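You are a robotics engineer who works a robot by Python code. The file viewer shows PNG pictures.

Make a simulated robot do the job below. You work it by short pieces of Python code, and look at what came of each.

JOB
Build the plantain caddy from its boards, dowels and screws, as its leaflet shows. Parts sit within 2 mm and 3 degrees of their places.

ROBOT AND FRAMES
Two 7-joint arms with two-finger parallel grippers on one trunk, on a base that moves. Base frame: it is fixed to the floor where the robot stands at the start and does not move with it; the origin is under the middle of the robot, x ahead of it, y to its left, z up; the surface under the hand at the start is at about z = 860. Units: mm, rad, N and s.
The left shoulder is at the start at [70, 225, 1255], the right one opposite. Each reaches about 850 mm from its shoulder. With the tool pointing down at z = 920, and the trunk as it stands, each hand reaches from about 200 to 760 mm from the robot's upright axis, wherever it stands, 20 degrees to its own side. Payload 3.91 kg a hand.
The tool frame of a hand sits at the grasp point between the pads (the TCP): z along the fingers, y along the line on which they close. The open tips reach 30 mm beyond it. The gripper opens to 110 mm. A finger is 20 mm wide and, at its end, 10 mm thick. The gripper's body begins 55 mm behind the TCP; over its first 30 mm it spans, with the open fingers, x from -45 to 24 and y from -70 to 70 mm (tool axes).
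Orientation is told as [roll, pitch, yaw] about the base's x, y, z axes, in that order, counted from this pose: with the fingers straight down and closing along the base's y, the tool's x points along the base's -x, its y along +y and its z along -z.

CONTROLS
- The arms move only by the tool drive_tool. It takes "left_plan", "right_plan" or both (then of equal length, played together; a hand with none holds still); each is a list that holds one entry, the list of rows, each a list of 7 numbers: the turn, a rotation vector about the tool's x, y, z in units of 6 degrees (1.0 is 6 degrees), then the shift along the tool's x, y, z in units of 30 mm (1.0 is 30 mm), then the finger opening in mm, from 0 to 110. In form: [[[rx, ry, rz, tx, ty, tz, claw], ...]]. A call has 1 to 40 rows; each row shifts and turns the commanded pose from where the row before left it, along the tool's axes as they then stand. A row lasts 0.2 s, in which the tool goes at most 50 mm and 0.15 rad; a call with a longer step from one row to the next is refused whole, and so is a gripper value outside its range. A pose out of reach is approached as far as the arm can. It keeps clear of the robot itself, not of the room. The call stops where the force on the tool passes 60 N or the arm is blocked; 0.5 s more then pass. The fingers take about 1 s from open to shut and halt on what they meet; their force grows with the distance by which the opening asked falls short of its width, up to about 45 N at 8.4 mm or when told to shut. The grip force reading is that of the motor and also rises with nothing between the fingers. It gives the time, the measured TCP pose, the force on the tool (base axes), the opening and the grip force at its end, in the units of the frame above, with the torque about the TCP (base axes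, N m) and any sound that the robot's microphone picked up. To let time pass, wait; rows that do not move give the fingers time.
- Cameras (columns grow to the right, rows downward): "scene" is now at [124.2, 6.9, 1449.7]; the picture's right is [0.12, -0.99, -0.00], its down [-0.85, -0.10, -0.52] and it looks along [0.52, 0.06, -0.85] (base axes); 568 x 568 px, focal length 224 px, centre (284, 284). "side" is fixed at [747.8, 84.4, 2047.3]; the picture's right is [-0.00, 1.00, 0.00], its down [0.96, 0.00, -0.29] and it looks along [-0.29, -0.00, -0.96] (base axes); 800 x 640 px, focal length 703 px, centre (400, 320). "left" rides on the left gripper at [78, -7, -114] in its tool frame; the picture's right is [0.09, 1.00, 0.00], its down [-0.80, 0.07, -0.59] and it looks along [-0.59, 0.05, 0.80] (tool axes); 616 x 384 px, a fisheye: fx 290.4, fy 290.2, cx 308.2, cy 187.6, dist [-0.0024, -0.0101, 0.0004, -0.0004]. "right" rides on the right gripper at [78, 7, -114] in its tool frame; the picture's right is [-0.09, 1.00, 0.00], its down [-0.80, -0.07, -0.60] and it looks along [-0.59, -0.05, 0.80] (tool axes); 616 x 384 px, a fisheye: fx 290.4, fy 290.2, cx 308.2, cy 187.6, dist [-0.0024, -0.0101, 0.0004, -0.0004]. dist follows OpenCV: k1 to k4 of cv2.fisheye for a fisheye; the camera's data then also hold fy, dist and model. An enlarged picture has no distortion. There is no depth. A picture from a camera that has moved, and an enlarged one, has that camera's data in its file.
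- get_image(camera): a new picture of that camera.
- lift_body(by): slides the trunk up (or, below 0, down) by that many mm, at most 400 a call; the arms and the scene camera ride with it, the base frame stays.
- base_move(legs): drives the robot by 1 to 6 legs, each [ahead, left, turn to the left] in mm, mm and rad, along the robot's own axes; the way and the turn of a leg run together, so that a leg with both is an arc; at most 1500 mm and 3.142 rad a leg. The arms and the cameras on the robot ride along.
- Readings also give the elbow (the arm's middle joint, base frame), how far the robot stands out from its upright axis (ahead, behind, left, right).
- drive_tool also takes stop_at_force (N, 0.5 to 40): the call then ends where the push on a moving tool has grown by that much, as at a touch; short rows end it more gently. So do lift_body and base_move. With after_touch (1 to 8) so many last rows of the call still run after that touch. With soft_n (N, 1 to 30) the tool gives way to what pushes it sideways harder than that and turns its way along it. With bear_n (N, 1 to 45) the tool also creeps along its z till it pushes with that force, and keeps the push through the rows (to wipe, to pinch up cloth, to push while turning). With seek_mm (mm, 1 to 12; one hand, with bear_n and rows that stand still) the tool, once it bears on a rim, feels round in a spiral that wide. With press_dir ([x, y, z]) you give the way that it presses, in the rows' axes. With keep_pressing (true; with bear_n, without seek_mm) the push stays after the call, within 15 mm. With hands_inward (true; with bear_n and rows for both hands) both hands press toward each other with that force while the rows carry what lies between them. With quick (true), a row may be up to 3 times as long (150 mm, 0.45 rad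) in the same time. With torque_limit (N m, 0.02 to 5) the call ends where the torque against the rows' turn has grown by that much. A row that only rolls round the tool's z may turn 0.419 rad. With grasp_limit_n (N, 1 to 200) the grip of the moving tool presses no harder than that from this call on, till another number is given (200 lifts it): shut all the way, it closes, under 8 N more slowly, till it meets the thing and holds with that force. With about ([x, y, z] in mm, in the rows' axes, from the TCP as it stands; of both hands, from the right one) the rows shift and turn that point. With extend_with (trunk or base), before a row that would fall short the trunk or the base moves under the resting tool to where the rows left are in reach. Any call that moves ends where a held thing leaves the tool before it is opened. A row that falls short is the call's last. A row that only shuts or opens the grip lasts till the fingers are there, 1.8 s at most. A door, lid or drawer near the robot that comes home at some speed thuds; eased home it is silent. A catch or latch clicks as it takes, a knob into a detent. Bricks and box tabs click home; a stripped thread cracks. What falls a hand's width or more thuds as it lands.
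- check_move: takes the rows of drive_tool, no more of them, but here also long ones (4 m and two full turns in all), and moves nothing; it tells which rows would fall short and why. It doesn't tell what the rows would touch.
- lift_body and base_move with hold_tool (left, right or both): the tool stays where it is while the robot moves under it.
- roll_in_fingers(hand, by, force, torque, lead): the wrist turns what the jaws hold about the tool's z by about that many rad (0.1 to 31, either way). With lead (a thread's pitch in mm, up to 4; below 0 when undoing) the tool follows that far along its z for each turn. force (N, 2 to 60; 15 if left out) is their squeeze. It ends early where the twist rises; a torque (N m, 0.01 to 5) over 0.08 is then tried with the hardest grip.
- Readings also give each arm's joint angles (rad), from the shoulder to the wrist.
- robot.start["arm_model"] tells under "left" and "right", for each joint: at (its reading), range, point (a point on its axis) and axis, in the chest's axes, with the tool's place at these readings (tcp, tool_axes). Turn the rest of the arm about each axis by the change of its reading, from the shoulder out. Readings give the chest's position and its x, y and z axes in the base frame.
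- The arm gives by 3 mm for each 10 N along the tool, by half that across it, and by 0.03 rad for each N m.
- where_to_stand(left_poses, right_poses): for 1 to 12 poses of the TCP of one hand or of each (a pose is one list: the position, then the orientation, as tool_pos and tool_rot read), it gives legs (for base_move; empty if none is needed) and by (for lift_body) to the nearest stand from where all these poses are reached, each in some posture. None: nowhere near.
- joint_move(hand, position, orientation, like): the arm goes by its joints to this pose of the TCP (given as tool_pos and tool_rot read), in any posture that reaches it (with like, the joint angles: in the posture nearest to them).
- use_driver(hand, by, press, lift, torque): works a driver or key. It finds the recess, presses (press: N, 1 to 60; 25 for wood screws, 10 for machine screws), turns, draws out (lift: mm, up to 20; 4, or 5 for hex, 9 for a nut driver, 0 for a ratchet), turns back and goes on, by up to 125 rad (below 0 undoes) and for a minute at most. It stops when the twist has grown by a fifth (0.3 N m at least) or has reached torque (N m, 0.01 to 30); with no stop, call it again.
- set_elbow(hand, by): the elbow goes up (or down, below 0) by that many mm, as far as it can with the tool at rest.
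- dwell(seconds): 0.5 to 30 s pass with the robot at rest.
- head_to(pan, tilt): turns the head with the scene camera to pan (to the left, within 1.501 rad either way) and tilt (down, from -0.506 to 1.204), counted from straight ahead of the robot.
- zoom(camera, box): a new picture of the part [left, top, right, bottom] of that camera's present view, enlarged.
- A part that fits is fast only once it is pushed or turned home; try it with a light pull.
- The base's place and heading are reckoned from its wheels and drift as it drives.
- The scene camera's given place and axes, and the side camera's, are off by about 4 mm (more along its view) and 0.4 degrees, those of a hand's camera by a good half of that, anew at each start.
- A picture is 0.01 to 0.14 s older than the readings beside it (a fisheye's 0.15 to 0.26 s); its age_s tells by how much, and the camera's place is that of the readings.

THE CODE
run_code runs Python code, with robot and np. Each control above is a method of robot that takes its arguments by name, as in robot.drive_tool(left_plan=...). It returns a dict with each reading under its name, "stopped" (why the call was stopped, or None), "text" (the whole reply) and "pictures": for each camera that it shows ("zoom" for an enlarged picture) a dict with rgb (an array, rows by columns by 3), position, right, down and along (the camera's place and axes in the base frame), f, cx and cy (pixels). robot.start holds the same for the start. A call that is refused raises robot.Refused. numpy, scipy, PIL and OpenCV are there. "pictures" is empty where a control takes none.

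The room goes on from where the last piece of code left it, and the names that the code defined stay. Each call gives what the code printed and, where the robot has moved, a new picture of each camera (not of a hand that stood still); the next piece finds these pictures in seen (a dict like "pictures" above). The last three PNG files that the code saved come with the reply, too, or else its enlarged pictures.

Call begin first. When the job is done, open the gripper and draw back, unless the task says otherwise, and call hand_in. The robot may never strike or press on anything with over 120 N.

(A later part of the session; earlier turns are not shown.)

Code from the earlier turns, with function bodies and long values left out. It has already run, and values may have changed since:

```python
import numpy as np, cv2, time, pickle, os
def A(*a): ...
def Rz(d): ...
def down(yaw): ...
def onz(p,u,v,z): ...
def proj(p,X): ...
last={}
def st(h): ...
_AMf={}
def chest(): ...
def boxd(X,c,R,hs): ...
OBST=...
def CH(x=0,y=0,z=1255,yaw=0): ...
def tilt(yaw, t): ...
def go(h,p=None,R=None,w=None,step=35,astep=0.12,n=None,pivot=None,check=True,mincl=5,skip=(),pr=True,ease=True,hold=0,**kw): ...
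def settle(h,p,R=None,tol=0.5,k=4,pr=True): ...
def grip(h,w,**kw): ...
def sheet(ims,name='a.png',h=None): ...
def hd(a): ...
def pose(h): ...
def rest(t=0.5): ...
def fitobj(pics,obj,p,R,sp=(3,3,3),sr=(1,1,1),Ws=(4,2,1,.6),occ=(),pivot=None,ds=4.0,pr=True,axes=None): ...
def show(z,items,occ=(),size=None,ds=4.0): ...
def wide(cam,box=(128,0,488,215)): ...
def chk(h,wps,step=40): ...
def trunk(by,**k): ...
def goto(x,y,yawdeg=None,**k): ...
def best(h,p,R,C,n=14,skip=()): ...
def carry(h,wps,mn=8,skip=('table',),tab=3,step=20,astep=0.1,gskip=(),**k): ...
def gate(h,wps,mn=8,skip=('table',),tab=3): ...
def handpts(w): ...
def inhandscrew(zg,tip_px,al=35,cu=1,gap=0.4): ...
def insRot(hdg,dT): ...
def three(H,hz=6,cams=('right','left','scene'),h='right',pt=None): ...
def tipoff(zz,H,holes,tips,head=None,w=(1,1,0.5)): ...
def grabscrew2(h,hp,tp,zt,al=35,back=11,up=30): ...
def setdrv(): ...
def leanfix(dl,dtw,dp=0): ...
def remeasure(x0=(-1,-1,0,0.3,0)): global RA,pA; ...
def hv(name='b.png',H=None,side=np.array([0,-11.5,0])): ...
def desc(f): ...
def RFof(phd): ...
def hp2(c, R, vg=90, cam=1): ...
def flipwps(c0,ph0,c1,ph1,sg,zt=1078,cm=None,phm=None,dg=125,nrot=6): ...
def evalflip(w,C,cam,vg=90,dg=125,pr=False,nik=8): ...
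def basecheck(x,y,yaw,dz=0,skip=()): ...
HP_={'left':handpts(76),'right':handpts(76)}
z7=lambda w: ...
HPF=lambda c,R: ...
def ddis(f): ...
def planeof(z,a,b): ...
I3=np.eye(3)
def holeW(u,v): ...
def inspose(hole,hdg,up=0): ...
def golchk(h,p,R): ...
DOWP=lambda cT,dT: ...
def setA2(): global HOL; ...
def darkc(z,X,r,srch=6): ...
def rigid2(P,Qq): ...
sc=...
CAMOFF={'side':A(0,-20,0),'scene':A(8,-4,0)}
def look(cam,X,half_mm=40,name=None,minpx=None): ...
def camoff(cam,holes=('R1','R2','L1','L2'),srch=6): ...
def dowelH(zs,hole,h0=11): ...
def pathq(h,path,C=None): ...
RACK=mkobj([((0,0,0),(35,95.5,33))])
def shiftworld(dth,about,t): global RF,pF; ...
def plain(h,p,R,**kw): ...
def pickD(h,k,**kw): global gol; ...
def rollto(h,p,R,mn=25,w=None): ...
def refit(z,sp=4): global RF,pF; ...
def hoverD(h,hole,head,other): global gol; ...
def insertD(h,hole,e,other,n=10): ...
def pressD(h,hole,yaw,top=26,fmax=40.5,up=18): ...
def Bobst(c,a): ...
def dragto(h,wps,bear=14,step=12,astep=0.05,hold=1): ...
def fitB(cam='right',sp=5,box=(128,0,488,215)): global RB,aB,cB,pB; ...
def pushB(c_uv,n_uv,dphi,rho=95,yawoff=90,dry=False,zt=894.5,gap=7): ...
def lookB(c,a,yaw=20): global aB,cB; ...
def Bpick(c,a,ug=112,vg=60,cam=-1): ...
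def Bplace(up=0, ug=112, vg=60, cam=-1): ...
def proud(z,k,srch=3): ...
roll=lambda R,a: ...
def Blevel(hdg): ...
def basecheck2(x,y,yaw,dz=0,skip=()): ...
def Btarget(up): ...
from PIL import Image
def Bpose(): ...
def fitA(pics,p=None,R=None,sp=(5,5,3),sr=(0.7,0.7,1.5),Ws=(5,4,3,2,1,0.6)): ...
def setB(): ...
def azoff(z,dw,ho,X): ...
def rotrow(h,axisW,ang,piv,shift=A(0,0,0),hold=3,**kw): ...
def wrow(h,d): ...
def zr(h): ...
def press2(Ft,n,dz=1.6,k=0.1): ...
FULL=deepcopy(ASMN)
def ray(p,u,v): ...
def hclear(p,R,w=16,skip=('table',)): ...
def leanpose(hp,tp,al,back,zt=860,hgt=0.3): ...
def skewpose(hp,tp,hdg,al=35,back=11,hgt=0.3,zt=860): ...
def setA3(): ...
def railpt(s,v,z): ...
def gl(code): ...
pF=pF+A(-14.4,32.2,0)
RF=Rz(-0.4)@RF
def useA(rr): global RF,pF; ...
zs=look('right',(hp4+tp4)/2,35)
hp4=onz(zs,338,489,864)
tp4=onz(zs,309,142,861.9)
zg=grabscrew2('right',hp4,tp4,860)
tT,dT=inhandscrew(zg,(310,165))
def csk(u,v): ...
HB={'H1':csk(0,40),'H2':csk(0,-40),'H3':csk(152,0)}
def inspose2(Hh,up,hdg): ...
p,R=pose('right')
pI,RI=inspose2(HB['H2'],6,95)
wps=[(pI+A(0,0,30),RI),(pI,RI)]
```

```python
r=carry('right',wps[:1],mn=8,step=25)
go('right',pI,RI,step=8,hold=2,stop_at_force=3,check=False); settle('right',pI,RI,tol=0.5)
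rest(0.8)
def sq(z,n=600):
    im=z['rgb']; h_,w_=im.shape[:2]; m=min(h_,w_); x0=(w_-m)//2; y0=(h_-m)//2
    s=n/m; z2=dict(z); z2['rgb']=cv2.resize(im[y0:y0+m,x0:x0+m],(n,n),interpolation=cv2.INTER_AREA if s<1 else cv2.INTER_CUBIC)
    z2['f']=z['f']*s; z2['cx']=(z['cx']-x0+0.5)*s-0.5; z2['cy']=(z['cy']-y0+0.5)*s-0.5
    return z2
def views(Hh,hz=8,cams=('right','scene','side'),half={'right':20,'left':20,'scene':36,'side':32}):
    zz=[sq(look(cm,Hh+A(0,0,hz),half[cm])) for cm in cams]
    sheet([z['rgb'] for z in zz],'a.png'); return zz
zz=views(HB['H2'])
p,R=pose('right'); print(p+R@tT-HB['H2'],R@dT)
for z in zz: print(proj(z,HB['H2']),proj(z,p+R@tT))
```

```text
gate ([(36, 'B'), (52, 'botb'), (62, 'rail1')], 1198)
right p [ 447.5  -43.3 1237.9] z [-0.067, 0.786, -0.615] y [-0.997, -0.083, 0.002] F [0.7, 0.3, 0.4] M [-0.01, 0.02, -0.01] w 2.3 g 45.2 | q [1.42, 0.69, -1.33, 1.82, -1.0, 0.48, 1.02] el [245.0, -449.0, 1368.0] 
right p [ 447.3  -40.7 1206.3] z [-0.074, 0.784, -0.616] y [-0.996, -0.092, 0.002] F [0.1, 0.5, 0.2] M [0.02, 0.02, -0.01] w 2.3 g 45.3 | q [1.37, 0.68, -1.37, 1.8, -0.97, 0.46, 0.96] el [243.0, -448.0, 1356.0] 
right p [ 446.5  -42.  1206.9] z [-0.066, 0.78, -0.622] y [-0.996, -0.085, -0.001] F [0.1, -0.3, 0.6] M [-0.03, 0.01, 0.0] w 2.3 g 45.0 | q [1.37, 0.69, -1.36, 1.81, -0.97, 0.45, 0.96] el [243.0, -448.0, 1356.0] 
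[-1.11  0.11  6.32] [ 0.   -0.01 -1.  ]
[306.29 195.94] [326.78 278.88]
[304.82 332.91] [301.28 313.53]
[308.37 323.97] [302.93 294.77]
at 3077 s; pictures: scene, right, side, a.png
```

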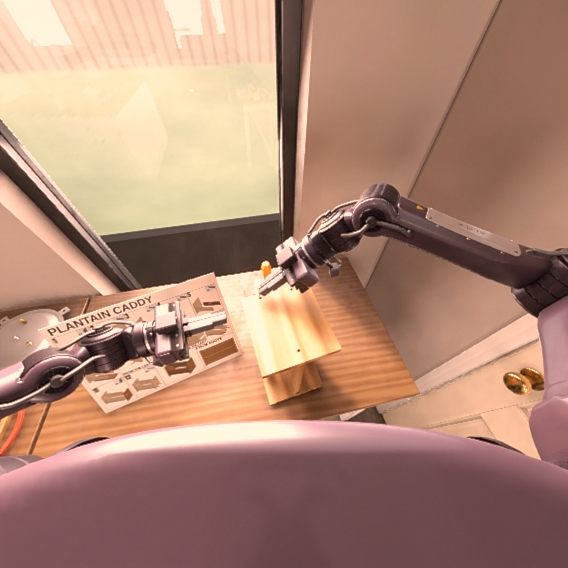

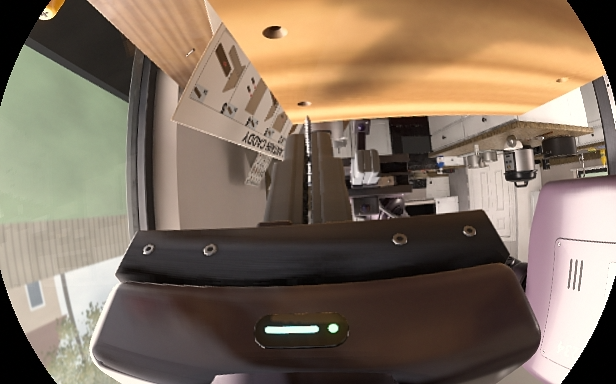

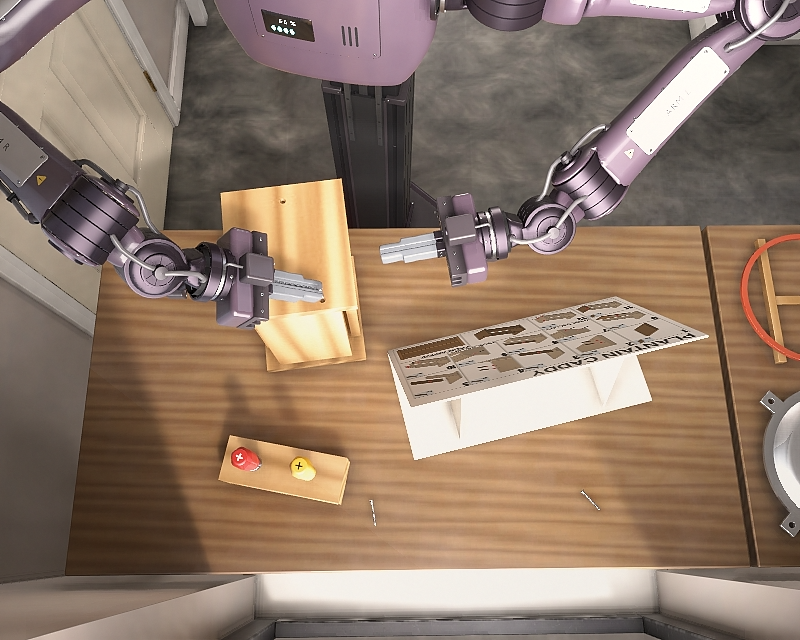

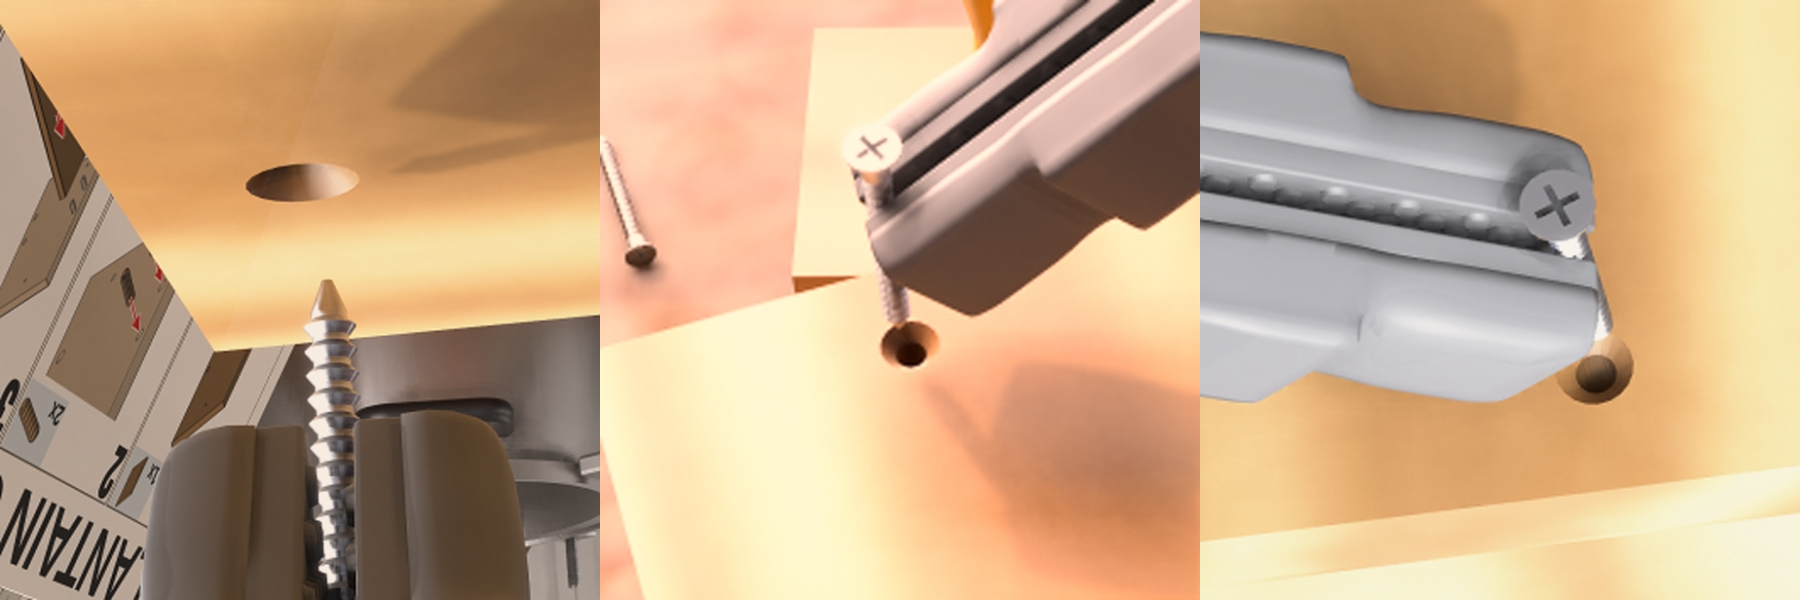

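```python
def tipoff2(zz,Hh,holes,tips,w=(1,0.5,0.5),label='tip'):
    M=np.zeros((3,3)); b=np.zeros(3); L=[]
    for z,ho,tp,wi in zip(zz,holes,tips,w):
        if tp is None: continue
        o,d=ray(z,*ho); o2=Hh-d*((Hh-o)@d)
        _,e=ray(z,*tp); Pm=np.eye(3)-np.outer(e,e)
        M+=wi*Pm; b+=wi*Pm@o2; L.append((Pm,o2))
    X=np.linalg.solve(M,b); print(label,X-Hh,'res',[round(float(np.linalg.norm(Pm@(X-o2))),2) for Pm,o2 in L]); return X-Hh
ho=[(302.5,182),(310,345),(395,369)]
e=tipoff2(zz,HB['H2'],ho,[(326.5,279),(302,329),(404,341)])
eh=tipoff2(zz,HB['H2'],ho,[None,(272,147),(357,204)],label='head')
```

```text
tip [-1.33  1.27  6.81] res [0.23, 0.66, 0.58]
head [-1.53  1.2  48.  ] res [0.05, 0.05]
at 3077 s; pictures: none, as the robot has not moved
```

```python
def putin(e,depth=9.5):
    p,R=pose('right')
    p1=p+A(-e[0],-e[1],-(e[2]-2.5))
    go('right',p1,R,n=2,hold=2,check=False,pr=False); settle('right',p1,R,tol=0.5,k=2)
    r=go('right',p1+A(0,0,-2.5-depth),R,step=2.5,hold=2,check=False,stop_at_force=3.5)
    rest(0.6); st('right'); print('depth',e[2]-(p[2]-pose('right')[0][2]), r['stopped'])
    return r
r=putin(A(-1.4,1.2,6.8))
zz=views(HB['H2'])
```

```text
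right p [ 447.6  -44.1 1205.1] z [-0.068, 0.78, -0.622] y [-0.996, -0.087, -0.001] F [0.0, -0.1, -0.8] M [0.02, 0.01, 0.01] w 2.3 g 45.1 | q [1.37, 0.69, -1.37, 1.8, -0.97, 0.45, 0.96] el [244.0, -447.0, 1353.0] 
right p [ 448.5  -42.8 1190.4] z [-0.066, 0.783, -0.618] y [-0.996, -0.084, -0.001] F [-0.1, 0.0, 0.3] M [-0.02, -0.01, -0.02] w 2.3 g 45.3 | q [1.34, 0.68, -1.38, 1.79, -0.96, 0.44, 0.93] el [243.0, -444.0, 1348.0] 
right p [ 448.5  -42.8 1190.4] z [-0.066, 0.783, -0.618] y [-0.996, -0.084, -0.001] F [0.7, 0.2, 0.1] M [0.02, 0.04, 0.03] w 2.3 g 44.7 | q [1.34, 0.68, -1.38, 1.79, -0.96, 0.44, 0.93] el [243.0, -444.0, 1348.0] 
depth -10.614382343750275 None
at 3082 s; pictures: scene, right, side, a.png
```

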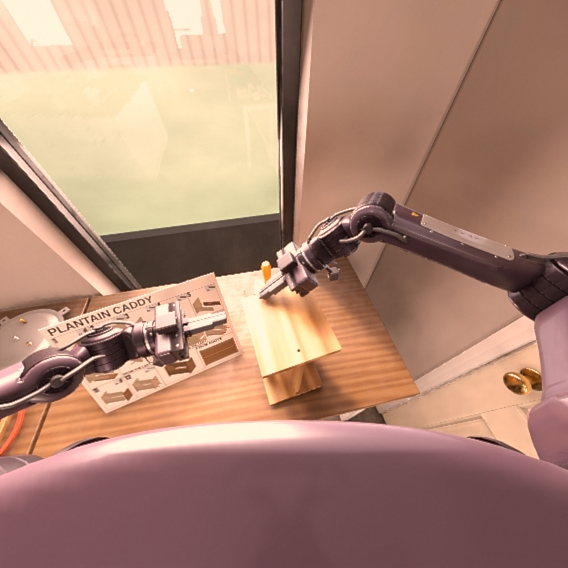

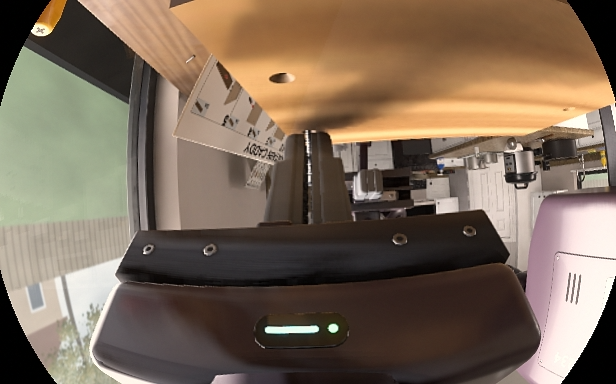

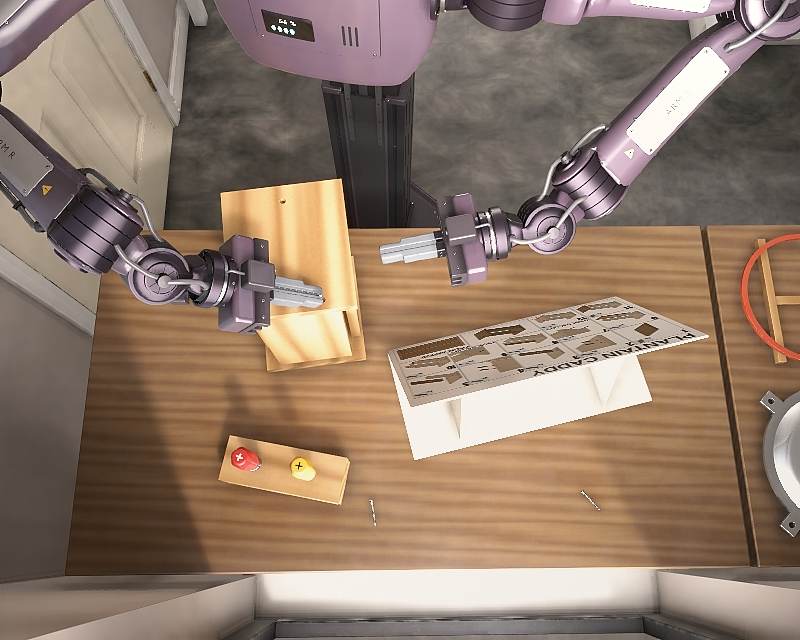

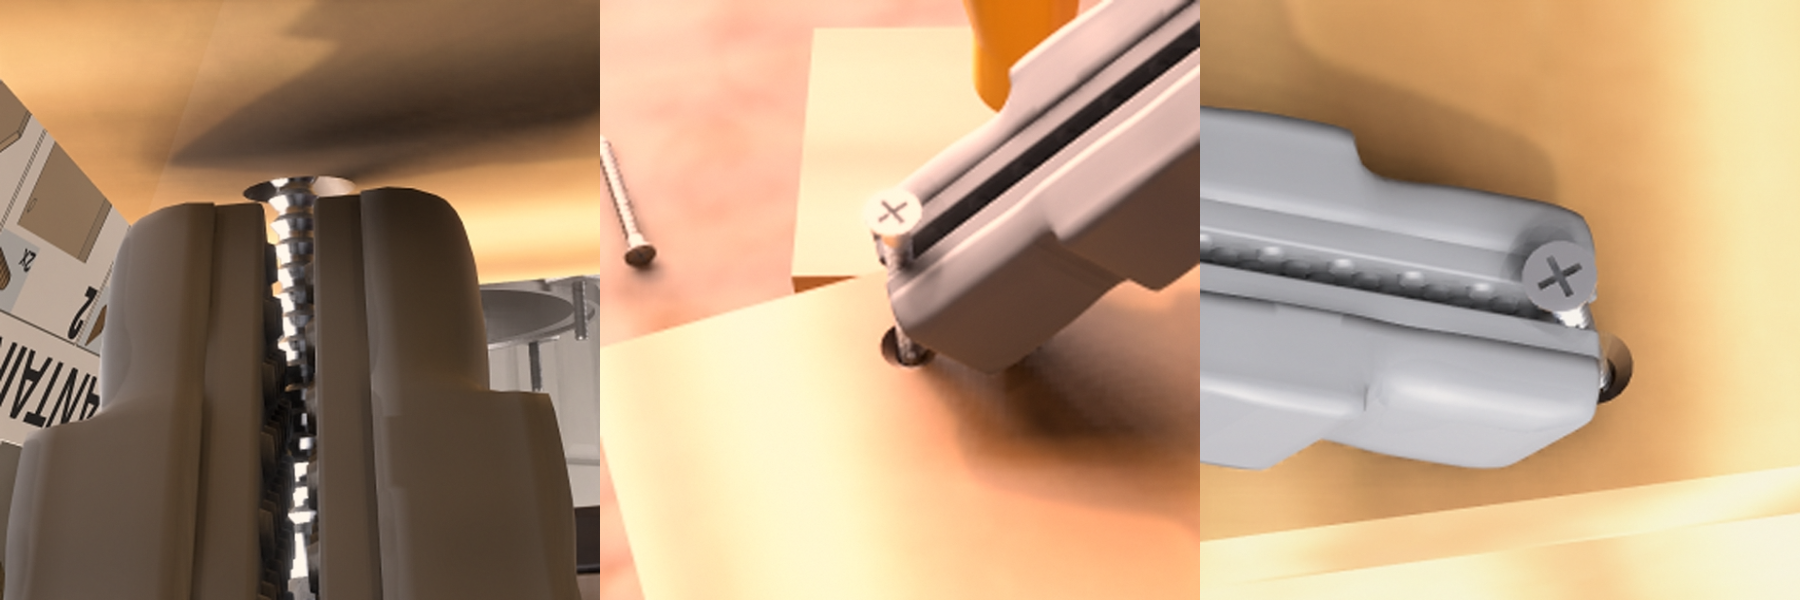

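```python
def letgo():
    grip('right',6.5); rest(0.6); grip('right',18); rest(0.5)
    p,R=pose('right'); HP_['right']=handpts(18)
    r=go('right',p-R[:,2]*45+A(0,0,8),R,step=8,check=False,stop_at_force=4,hold=2); rest(0.6)
letgo()
zz=views(HB['H2'],hz=12,half={'right':22,'scene':36,'side':32})
```

```text
right p [ 452.3  -78.4 1225.9] z [-0.069, 0.787, -0.614] y [-0.996, -0.087, 0.0] F [-0.6, -0.2, 1.0] M [-0.01, 0.0, -0.04] w 18.3 g 0.1 | q [1.4, 0.76, -1.33, 1.8, -1.03, 0.54, 0.92] el [228.0, -459.0, 1362.0]
at 3088 s; pictures: scene, right, side, a.png
```

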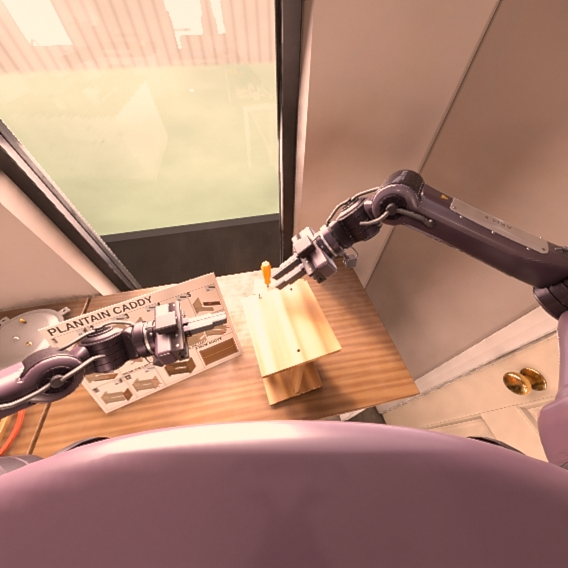

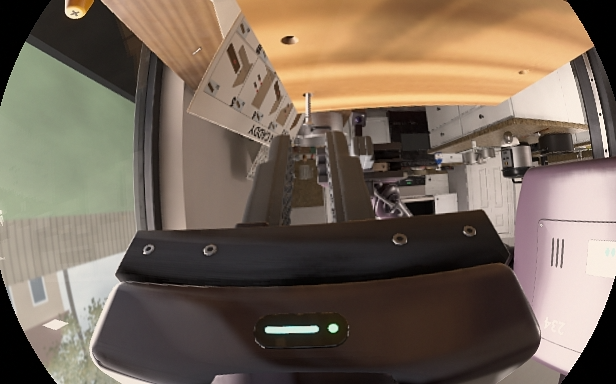

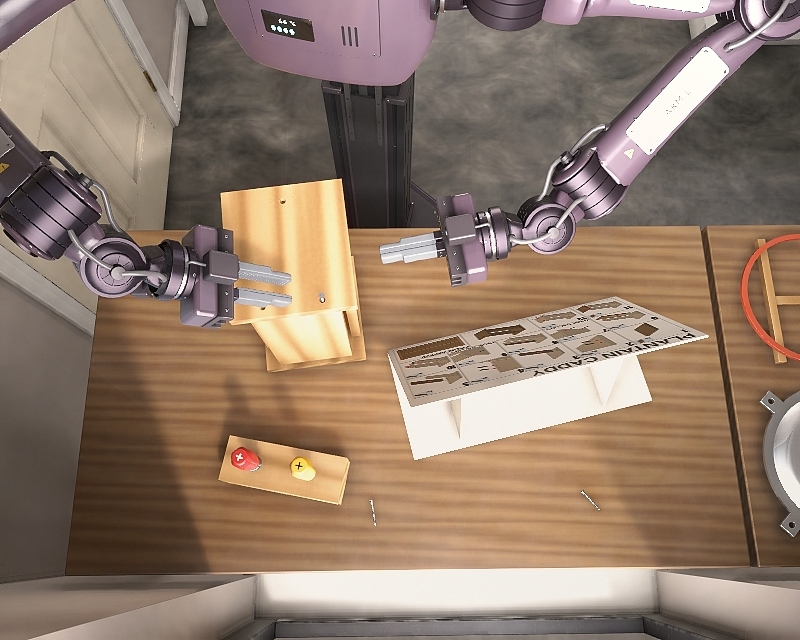

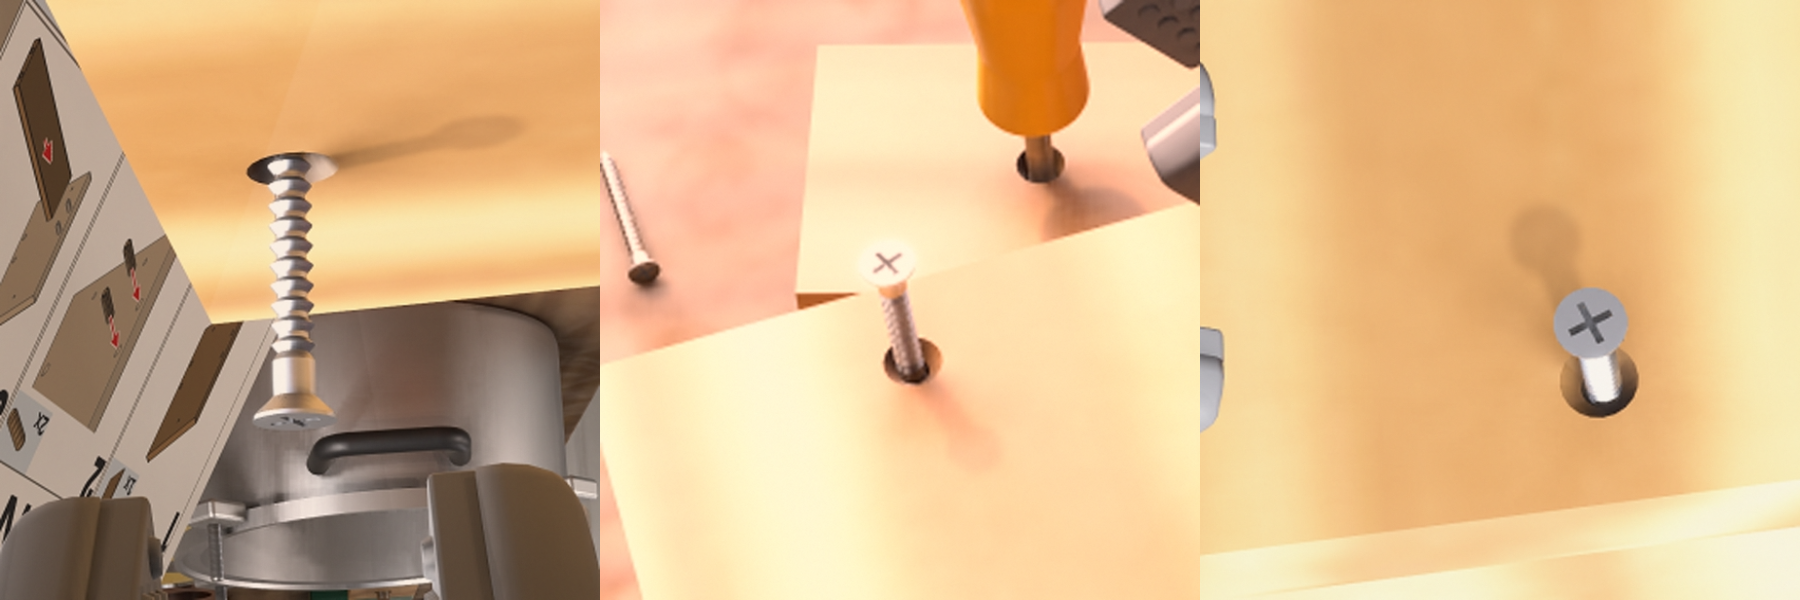

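```python
eh=tipoff2(zz,HB['H2'],[(293,169),(312,361),(399,381)],[(294,420),(286,264),(391,323)],label='head')
OBST['s2']=(HB['H2']+A(0,0,12),I3,A(5,5,12))
print(ddis(goto)); print(ddis(basecheck)); print(ddis(basecheck2)); print(ddis(shiftworld)); print(ddis(CH)); print(ddis(trunk))
```

```text
head [ 1.25  1.63 22.53] res [0.2, 0.36, 0.08]
## goto (x, y, yawdeg=None, **k)
  3 last 'robot x, y, heading' [] unpack_se:3 =>bx, by; =>bh; Rz np .degrees bh C1 unary_neg C1 A x, bx - y, by - 0 C3 @ =>d, yawdeg; pop_jump_:to L1 0 jump_forw:to L2 np .radians yawdeg C1 bh - =>t;
  4 abs t C1 0.01 compare_o:bool(>) pop_jump_:to L3
  5 Rz np .degrees bh, t + C1 unary_neg C1 A x, bx - y, by - 0 C3 @ =>d; base 0 0 t build_lis:3 d 0 [] d 1 [] 0 build_lis:3 build_tup:2 build_map:0 k dict_merg:1 C1 return_va
  6 base d 0 [] d 1 [] 0 build_lis:3 build_tup:1 build_map:0 k dict_merg:1 C1 return_va
None
## basecheck (x, y, yaw, dz=0, skip=())
  None make_cell:dz make_cell:skip make_cell:Cc make_cell:h
  2 last 'robot x, y, heading' [] unpack_se:3 =>bx, by; =>bh; chest C0 unpack_se:2 =>c, Rc; build_map:0 =>out;
  3 Rz np .degrees bh C1 unary_neg C1 c A bx, by 0 C3 - @ =>off;
  4 ('left', 'right') get_iter for_iter:to L4 store_der:h
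  5 (1000000000.0, '') =>m;
  6 np .linspace 0 1 9 C3 get_iter for_iter:to L3 =>t;
  7 np .degrees bh C1 yaw np .degrees bh C1 - t * + =>a;
  8 A bx, x bx - t * + by, y by - t * + 0 C3 Rz a C1 off @ + Rz a C1 build_tup:2 store_der:Cc min m clear h Q h C1 Cc skip ('skip',) C4 C2 =>m; jump_back:to L2
  6 end_for
  9 min Cc dz h skip build_tup:4 <code object <genexpr> at 0x7f518f01e100, file "code348", line 9> make_func set_funct:closure (0.33, 0.66, 1) get_iter C0 C1 =>m2;
  10 m, m2 build_tup:2 out h store_sub jump_back:to L1
  4 end_for
  11 out return_va
None
## basecheck2 (x, y, yaw, dz=0, skip=())
  8 last 'robot x, y, heading' [] unpack_se:3 =>bx, by; =>bh; build_map:0 =>out;
  9 ('left', 'right') get_iter extended_:1 for_iter:to L11 =>h;
  10 pose h C1 unpack_se:2 =>p, R; p HP_ h [] R .T @ + =>X; (1000000000.0, '') =>m;
  11 np .linspace 0 1 12 C3 get_iter t swap:2 build_lis:0 swap:2 get_iter for_iter:to L3 =>t, t; 0 build_tup:2 list_appe:2 jump_back:to L2 end_for swap:2 =>t; (0.5, 1) get_iter s swap:2 build_lis:0 swap:2 get_iter for_iter:to L5 =>s; 1 s build_tup:2 list_appe:2 jump_back:to L4 end_for swap:2 =>s; + get_iter for_iter:to L10 unpack_se:2 =>t, s;
  12 X A bx, by 0 C3 - Rz yaw np .degrees bh C1 - t * C1 .T @ A bx, x bx - t * + by, y by - t * + dz, s * C3 + =>Y;
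  13 OBST .items C0 get_iter for_iter:to L9 unpack_se:2 =>k; =>b;
  14 k skip contains_:1 pop_jump_:to L8 jump_back:to L7 min m round float boxd Y build_lis:1 b list_exte:1 C6 C0 .min C0 C1 C1 k build_tup:2 C2 =>m; jump_back:to L7
  13 end_for jump_back:to L6
  11 end_for
  15 m, out h store_sub extended_:1 jump_back:to L1
  9 end_for
  16 out return_va
  None swap:2
  11 swap:2 =>t; reraise:0
  None swap:2
  11 swap:2 =>s; reraise:0
None
## shiftworld (dth, about, t)
  None make_cell:about make_cell:t make_cell:Rr
  3 Rz dth C1 store_der:Rr A about 0 [] about 1 [] 0 C3 store_der:about A t 0 [] t 1 [] 0 C3 store_der:t
  4 Rr about t build_tup:3 <code object <lambda> at 0x7f518d410ed0, file "code379", line 4> make_func set_funct:closure =>f;
  5 list OBST .items C0 C1 get_iter for_iter:to L2 unpack_se:2 =>k; unpack_se:3 =>c, R; =>hs, f; c C1 Rr R @ hs build_tup:3 OBST k store_sub jump_back:to L1 end_for
  6 f pF C1 =>pF; Rr RF @ =>RF; setA2 C0
  7 f return_va
None
## CH (x=0, y=0, z=1255, yaw=0)
  78 A x 5 + y, z C3 Rz yaw C1 build_tup:2 return_va
None
## trunk (by, **k)
  4 robot .lift_body () 'by' float by C1 build_map:1 k dict_merg:1 C1 =>r; upd r C1 extra r C1 print 'chest' last 'chest position' [] r 'stopped' [] C3 r return_va
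None
at 3088 s; pictures: none, as the robot has not moved
```

```python
CAMOFF['side']=CAMOFF['side']+(onz(zz[2],399,381,1162)-HB['H2']); CAMOFF['scene']=CAMOFF['scene']+(onz(zz[1],312,361,1162)-HB['H2']); print(CAMOFF)
z5=sq(look('side',A(714,40,862),50)); z6=sq(look('side',A(695,390,862),50))
sheet([z5['rgb'],z6['rgb']],'a.png')
def CHs(x,y,yaw,z): return (A(x,y,z),Rz(yaw))
for stand in ((15,3,-10.7,1400),(15,3,-10.7,1340),(70,4,-10.7,1420),(105,4,-19,1440),(105,10,-10.7,1440),(120,30,-10.7,1440)):
    Cc=CHs(*stand)
    print(stand)
    print('  S5',best('left',A(712,42,892),down(8),Cc,n=8))
    print('  S6',best('left',A(690,385,892),down(230),Cc,n=8), best('left',A(690,385,892),down(50),Cc,n=8))
```

```text
{'side': array([ 4.62, -4.35,  0.  ]), 'scene': array([ 3.73, -6.36,  0.  ])}
(15, 3, -10.7, 1400)
  S5 None
  S6 None None
(15, 3, -10.7, 1340)
  S5 None
  S6 (-0.66, [0.84, 0.44, 0.25, 0.44, -0.4, -1.35, -2.18], (-53, 'leaf8'), 161) None
(70, 4, -10.7, 1420)
  S5 None
  S6 (0.15, [1.09, 0.46, -2.2, 0.18, -0.84, 0.64, -0.38], (32, 'leaf8'), 160) None
(105, 4, -19, 1440)
  S5 (0.02, [1.34, -0.18, 2.55, 0.81, 0.6, 0.42, -2.08], (12, 'drivers16'), 99)
  S6 (0.49, [1.13, 0.95, -2.08, 0.83, -0.72, 0.32, -0.26], (66, 'leafb16'), 248) (0.02, [1.28, 0.44, 2.55, 0.83, 0.73, 0.31, -1.91], (59, 'leafb18'), 183)
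(105, 10, -10.7, 1440)
  S5 (0.05, [1.1, -0.14, -2.51, 0.19, -0.79, 0.63, 2.73], (12, 'drivers16'), 69)
  S6 (0.54, [1.08, 0.68, -1.89, 0.58, -0.89, 0.27, -0.46], (64, 'leaf8'), 201) (0.02, [1.26, 0.3, 2.55, 0.68, 0.72, 0.41, -1.83], (59, 'leafb18'), 160)
(120, 30, -10.7, 1440)
  S5 (0.15, [1.09, -0.16, -2.34, 0.19, -0.9, 0.49, 2.61], (12, 'drivers16'), 66)
  S6 (0.51, [1.02, 0.77, -1.66, 0.73, -0.96, 0.07, -0.5], (66, 'leafb16'), 214) (0.02, [1.33, 0.22, 2.55, 0.86, 0.67, 0.34, -1.88], (59, 'leafb18'), 152)
at 3088 s; pictures: a.png
```

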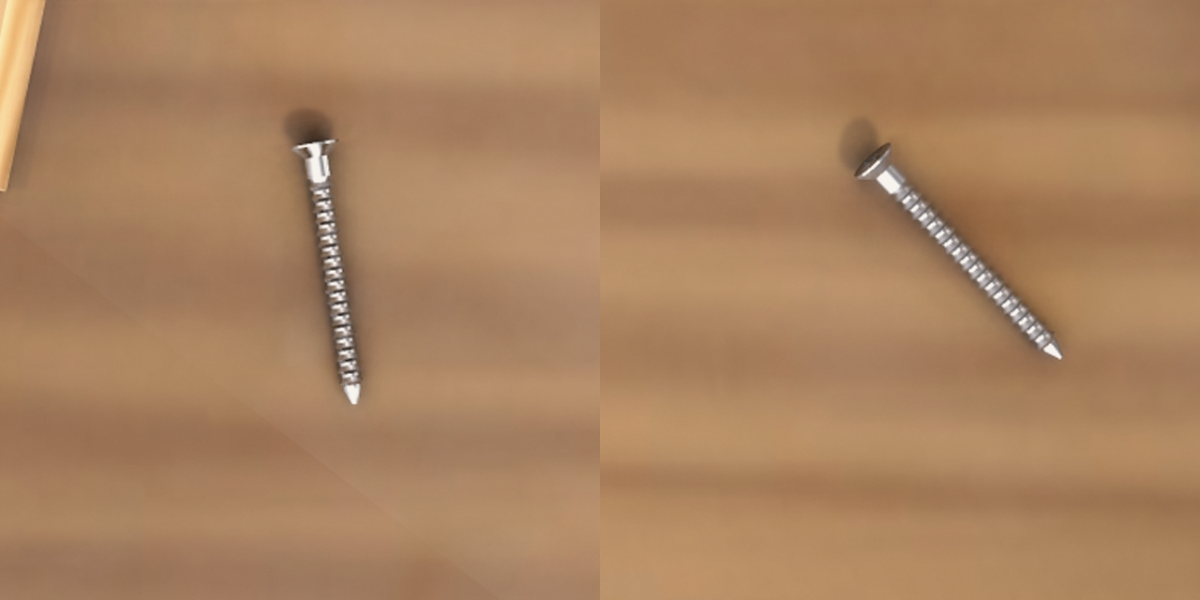

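```python
hp5=onz(z5,314,144,864); tp5=onz(z5,354,404,861.9); hp6=onz(z6,273,162,864); tp6=onz(z6,461,358,861.9)
def hdof(hp,tp): return np.degrees(np.arctan2(tp[1]-hp[1],tp[0]-hp[0]))
a5=hdof(hp5,tp5); a6=hdof(hp6,tp6); print(hp5,tp5,a5,hp6,tp6,a6)
c5=hp5+hd(a5)*17; c5[2]=892; c6=hp6+hd(a6)*17; c6[2]=892
stg=csk(60,0)+A(0,0,30)
for stand in ((127,2,-26,1440),(127,10,-19,1440),(130,10,-26,1420),(115,10,-22,1430)):
    Cc=CHs(*stand)
    print(stand)
    print('  S5',best('left',c5,down(a5),Cc,n=8), best('left',c5,down(a5+180),Cc,n=8))
    print('  S6',best('left',c6,down(a6+180),Cc,n=8))
    print('  stage',best('left',stg,down(97),Cc,n=8), best('left',stg,down(-83),Cc,n=8))
print(hclear(c5,down(a5)),hclear(c6,down(a6+180)))
```

```text
[689.85  41.95 864.  ] [730.   48.9 861.9] 9.81382974843862 [674.15 386.79 864.  ] [703.65 414.49 861.9 ] 43.199390689588114
(127, 2, -26, 1440)
  S5 (0.05, [1.42, -0.19, 2.52, 1.14, 0.6, 0.21, -2.08], (10, 'drivers16'), 104) (0.12, [1.36, -0.25, 2.37, 1.11, 0.72, 0.15, 1.18], (10, 'drivers15'), 96)
  S6 (0.02, [1.33, 1.15, -2.55, 1.09, -0.4, 0.35, -0.13], (62, 'wallF218'), 280)
  stage (0.13, [1.86, 0.41, -1.75, 2.39, -1.33, 0.14, -0.6], (67, 's216'), 7) (0.12, [1.99, 0.39, -1.85, 2.4, -1.21, 0.18, 2.56], (67, 's215'), 7)
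(127, 10, -19, 1440)
  S5 (0.05, [1.38, -0.28, 2.51, 0.98, 0.6, 0.32, -2.03], (10, 'drivers16'), 94) (0.12, [1.0, 0.41, -1.49, 0.78, -1.09, -0.25, -0.78], (10, 'drivers15'), 145)
  S6 (0.37, [1.2, 1.03, -2.2, 0.99, -0.64, 0.28, -0.31], (62, 'wallF218'), 261)
  stage (0.13, [1.85, 0.27, -1.73, 2.26, -1.34, 0.16, -0.7], (67, 's216'), 12) (0.22, [2.05, 0.23, -1.88, 2.28, -1.12, 0.23, 2.49], (67, 's215'), 12)
(130, 10, -26, 1420)
  S5 (0.02, [1.49, -0.22, 2.54, 1.22, 0.6, 0.22, -2.1], (10, 'drivers16'), 105) (0.12, [0.94, 0.67, -1.4, 1.07, -1.12, -0.3, -0.66], (10, 'drivers15'), 193)
  S6 (0.02, [1.43, 1.21, -2.55, 1.18, -0.49, 0.3, -0.19], (62, 'wallF218'), 288)
  stage (0.13, [1.95, 0.39, -1.73, 2.38, -1.3, 0.23, -0.57], (67, 's216'), 8) (0.13, [2.04, 0.37, -1.8, 2.39, -1.21, 0.26, 2.58], (67, 's215'), 8)
(115, 10, -22, 1430)
  S5 (0.05, [1.41, -0.22, 2.52, 1.02, 0.61, 0.31, -2.05], (10, 'drivers16'), 101) (0.12, [0.89, 0.48, -1.19, 0.81, -1.15, -0.43, -0.9], (10, 'drivers15'), 153)
  S6 (0.31, [1.24, 1.09, -2.26, 1.01, -0.62, 0.31, -0.29], (62, 'wallF218'), 270)
  stage (0.13, [1.89, 0.35, -1.74, 2.29, -1.33, 0.19, -0.7], (67, 's216'), 23) (0.2, [2.09, 0.31, -1.9, 2.31, -1.12, 0.26, 2.49], (67, 's215'), 23)
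[(8, 'rack'), (11, 'drivers'), (38, 'leafb')] [(59, 'leafb'), (63, 'wallF2'), (120, 'pane')]
at 3088 s; pictures: none, as the robot has not moved
```

```python
print(_AMf['left']['lo'],_AMf['left']['hi'])
p,R=pose('right')
r=carry('right',[(p+A(0,-40,30),R),(A(440,-260,1270),tilt(95,35))],mn=15,step=30)
wl=[(A(405,110,1225),tilt(-80,60)),(A(420,110,1270),tilt(-80,20)),(A(420,110,1270),down(-40))]
chk('left',wl)
r=carry('left',wl,mn=12,step=30)
print(basecheck(112,8,-20,40), basecheck2(112,8,-20,40))
```

```text
[-1.15 -0.4  -2.57  0.03 -1.47 -2.01 -3.  ] [2.97 2.57 2.57 2.51 1.47 2.01 3.  ]
gate ([(41, 'B'), (46, 's2'), (57, 'botb')], 1203)
right p [ 442.5 -260.4 1272.3] z [-0.05, 0.567, -0.823] y [-0.996, -0.086, 0.002] F [-0.8, 0.8, -0.2] M [-0.02, 0.01, -0.03] w 18.3 g 0.0 | q [2.0, 0.97, -1.8, 1.72, -1.31, 0.78, 0.62] el [166.0, -494.0, 1467.0] 
15 every row is in reach {'ok': True, 'cl': (128, 'leaf15'), 'sc': 83, 'mg': 0.02}
gate ([(43, 'B'), (55, 'rail-1'), (75, 'botb')], 1106)
left p [ 420.2  108.3 1270.7] z [-0.002, 0.002, -1.0] y [0.645, 0.764, 0.0] F [-0.9, 1.1, 0.0] M [-0.01, 0.01, 0.01] w 0.1 g 33.9 | q [2.52, 0.77, -2.14, 2.2, -1.31, 0.6, 2.38] el [293.0, 375.0, 1573.0] 
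{'left': ((146, 's216'), (160, 's216')), 'right': ((83, 'wallR5'), (83, 'wallR5'))} {'left': (88, 'B'), 'right': (128, 'B')}
at 3099 s; pictures: scene, right, left, side
```

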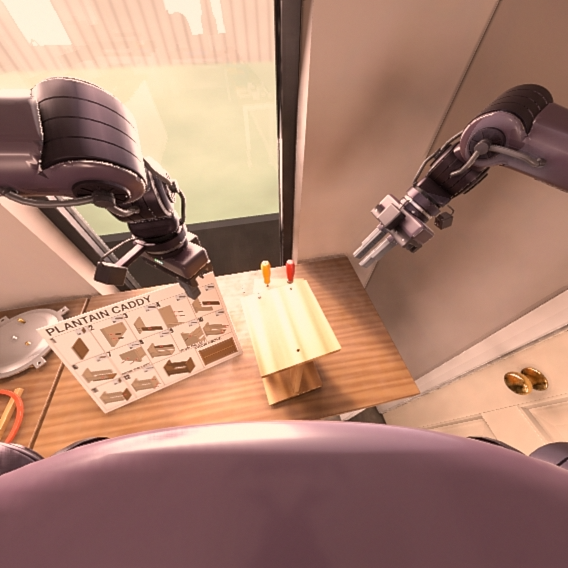

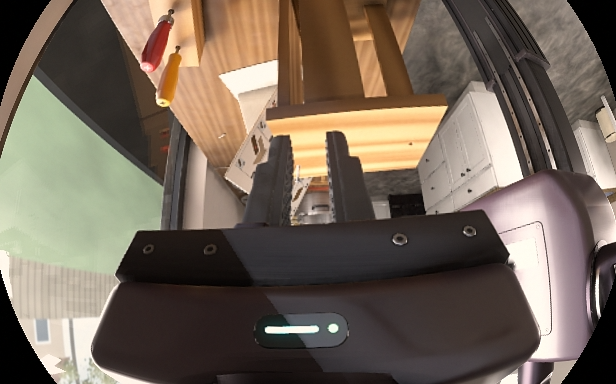

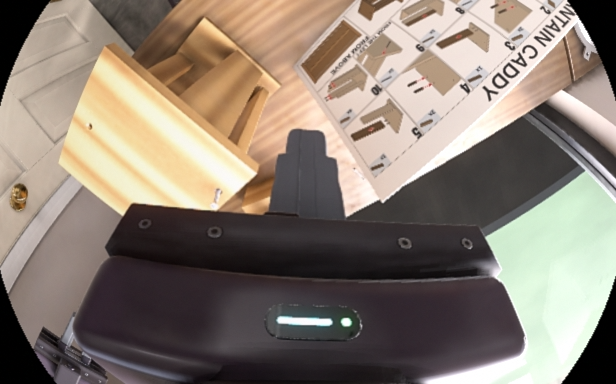

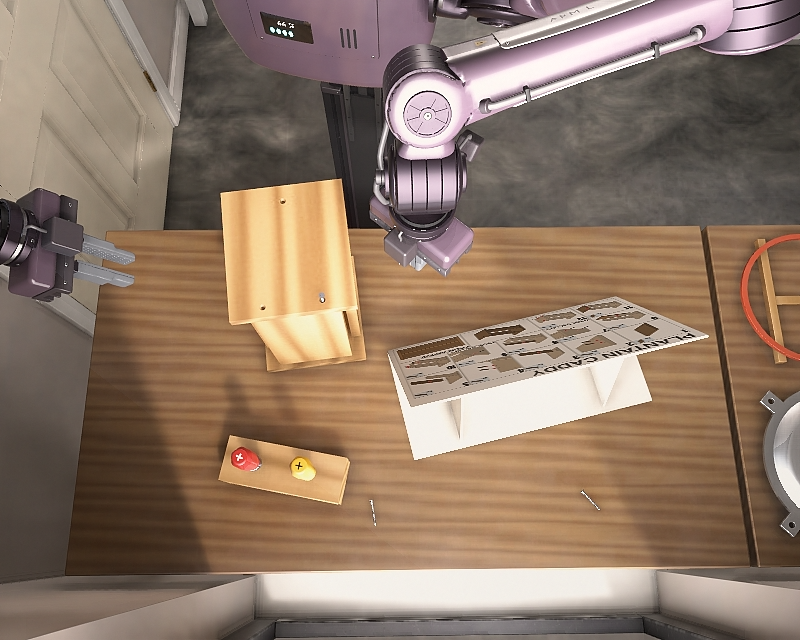

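```python
trunk(1436-chest()[0][2])
r=goto(112,8,-20); print(r['stopped'],last['robot x, y, heading'])
rest(0.8); st('left'); st('right')
zL=wide('left',box=(0,0,330,230)); zR=wide('right',box=(250,0,560,230))
sheet([show(zL,[(FULL,pF,RF)]),show(zR,[(FULL,pF,RF)])],'a.png')
```

```text
chest [18.5, 0.9, 1434.6] None
base [109.7, 9.7, -0.343] chest [116.8, 5.9, 1433.4] None
None [109.7, 9.7, -0.343]
left p [ 530.7   48.9 1309.6] z [0.001, 0.002, -1.0] y [0.757, 0.654, 0.002] F [0.0, 0.5, -0.3] M [-0.03, 0.0, -0.03] w 0.1 g 33.8 | q [2.52, 0.77, -2.14, 2.2, -1.31, 0.6, 2.38] el [448.0, 338.0, 1614.0] 
right p [ 492.8 -318.  1311.7] z [0.038, 0.57, -0.821] y [-0.998, 0.069, 0.002] F [-0.4, 0.3, 0.5] M [0.02, 0.06, 0.0] w 18.3 g 0.0 | q [2.0, 0.97, -1.81, 1.72, -1.31, 0.78, 0.62] el [178.0, -506.0, 1509.0]
at 3104 s; pictures: scene, right, left, side, a.png
```

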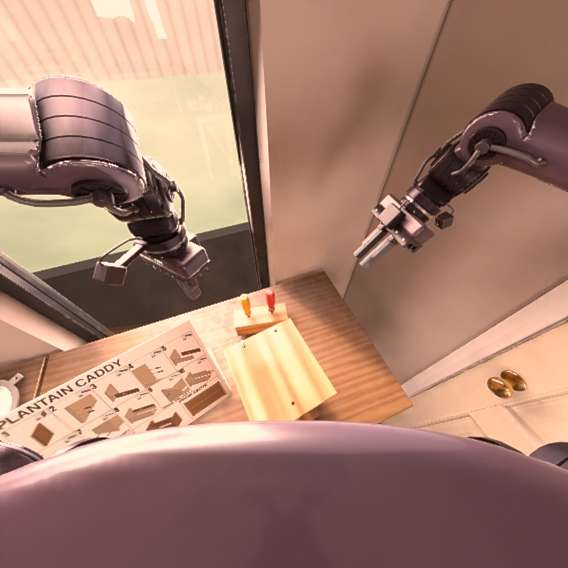

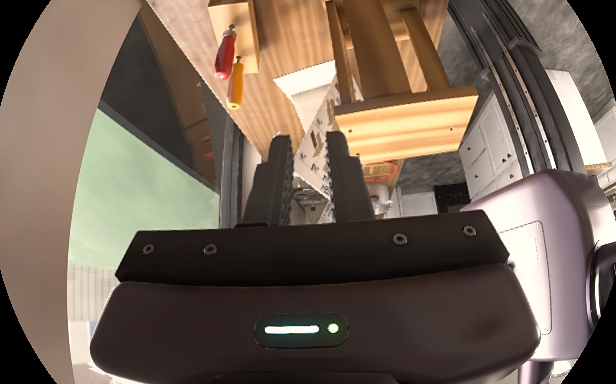

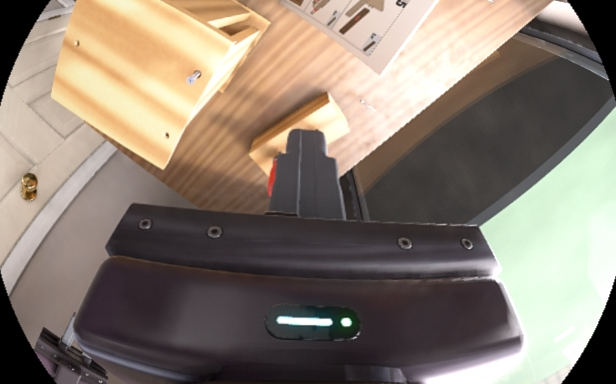

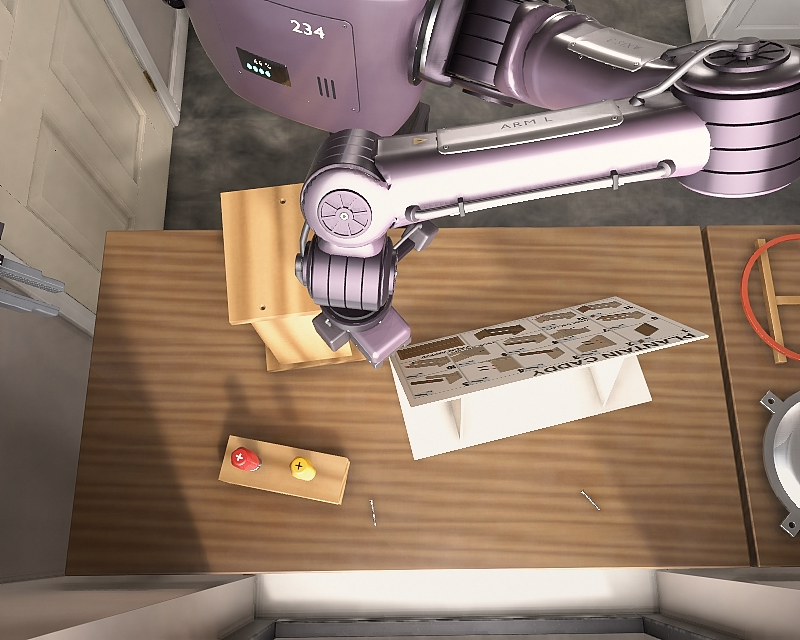

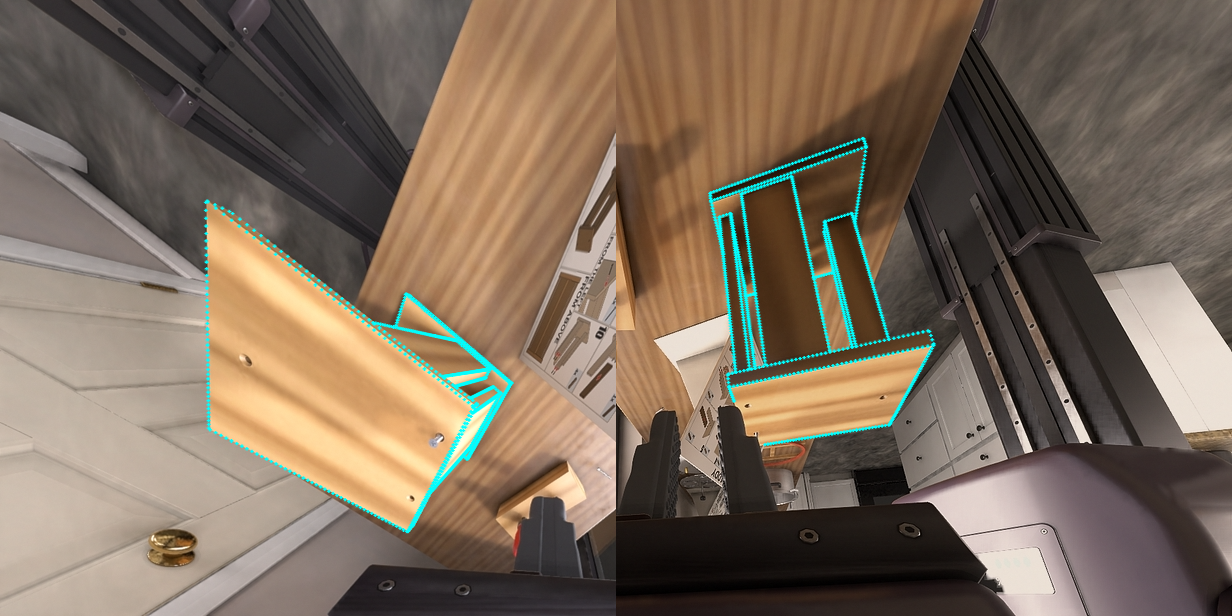

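```python
rr=fitobj([zR,zL],FULL,pF,RF,sp=(3,3,0.5),sr=(0.2,0.2,0.7),Ws=(4,3,2,1,0.6),ds=3.0,pivot=A(58,0,150)); useA(rr)
def setHB():
    global HB
    HB={'H1':csk(0,40),'H2':csk(0,-40),'H3':csk(152,0)}
setHB(); OBST['s2']=(HB['H2']+A(0,0,12),I3,A(5,5,12))
print(RACK.boxes, OBST['rack'])
zL2=wide('left',box=(220,0,460,200)); zR2=wide('right',box=(170,0,350,150)); zS=look('side',A(640,-40,926),190)
cR,RR_,_=OBST['rack']
im=[show(z,[(RACK,A(cR[0],cR[1],893),RR_)]) for z in (zL2,zR2,sq(zS))]
sheet(im,'a.png',h=600)
cl,Rl,hl=OBST['leaf']; print([ (cl+Rl@A(sx*hl[0],sy*hl[1],0)).round() for sx in(-1,1) for sy in (-1,1)])
```

```text
fit n [1164, 1153] in 0.38 d [ 1.51 -2.05 -0.34] rot [-0.09 -0.08  0.3 ] sd [0.13 0.13 0.05] [0.01 0.01 0.01]
pF [451.45 -53.64 876.  ] -171.4379952821165 dz 0.2
[(array([0., 0., 0.]), array([35. , 95.5, 33. ]))] (array([649.47, -77.87, 892.  ]), array([[ 0.99,  0.17,  0.  ],
       [-0.17,  0.99,  0.  ],
       [ 0.  ,  0.  ,  1.  ]]), array([38., 98., 34.]))
[array([439.,  64., 865.]), array([ 583.,  101., 1125.]), array([334., 475., 865.]), array([ 478.,  512., 1125.])]
at 3104 s; pictures: a.png
```

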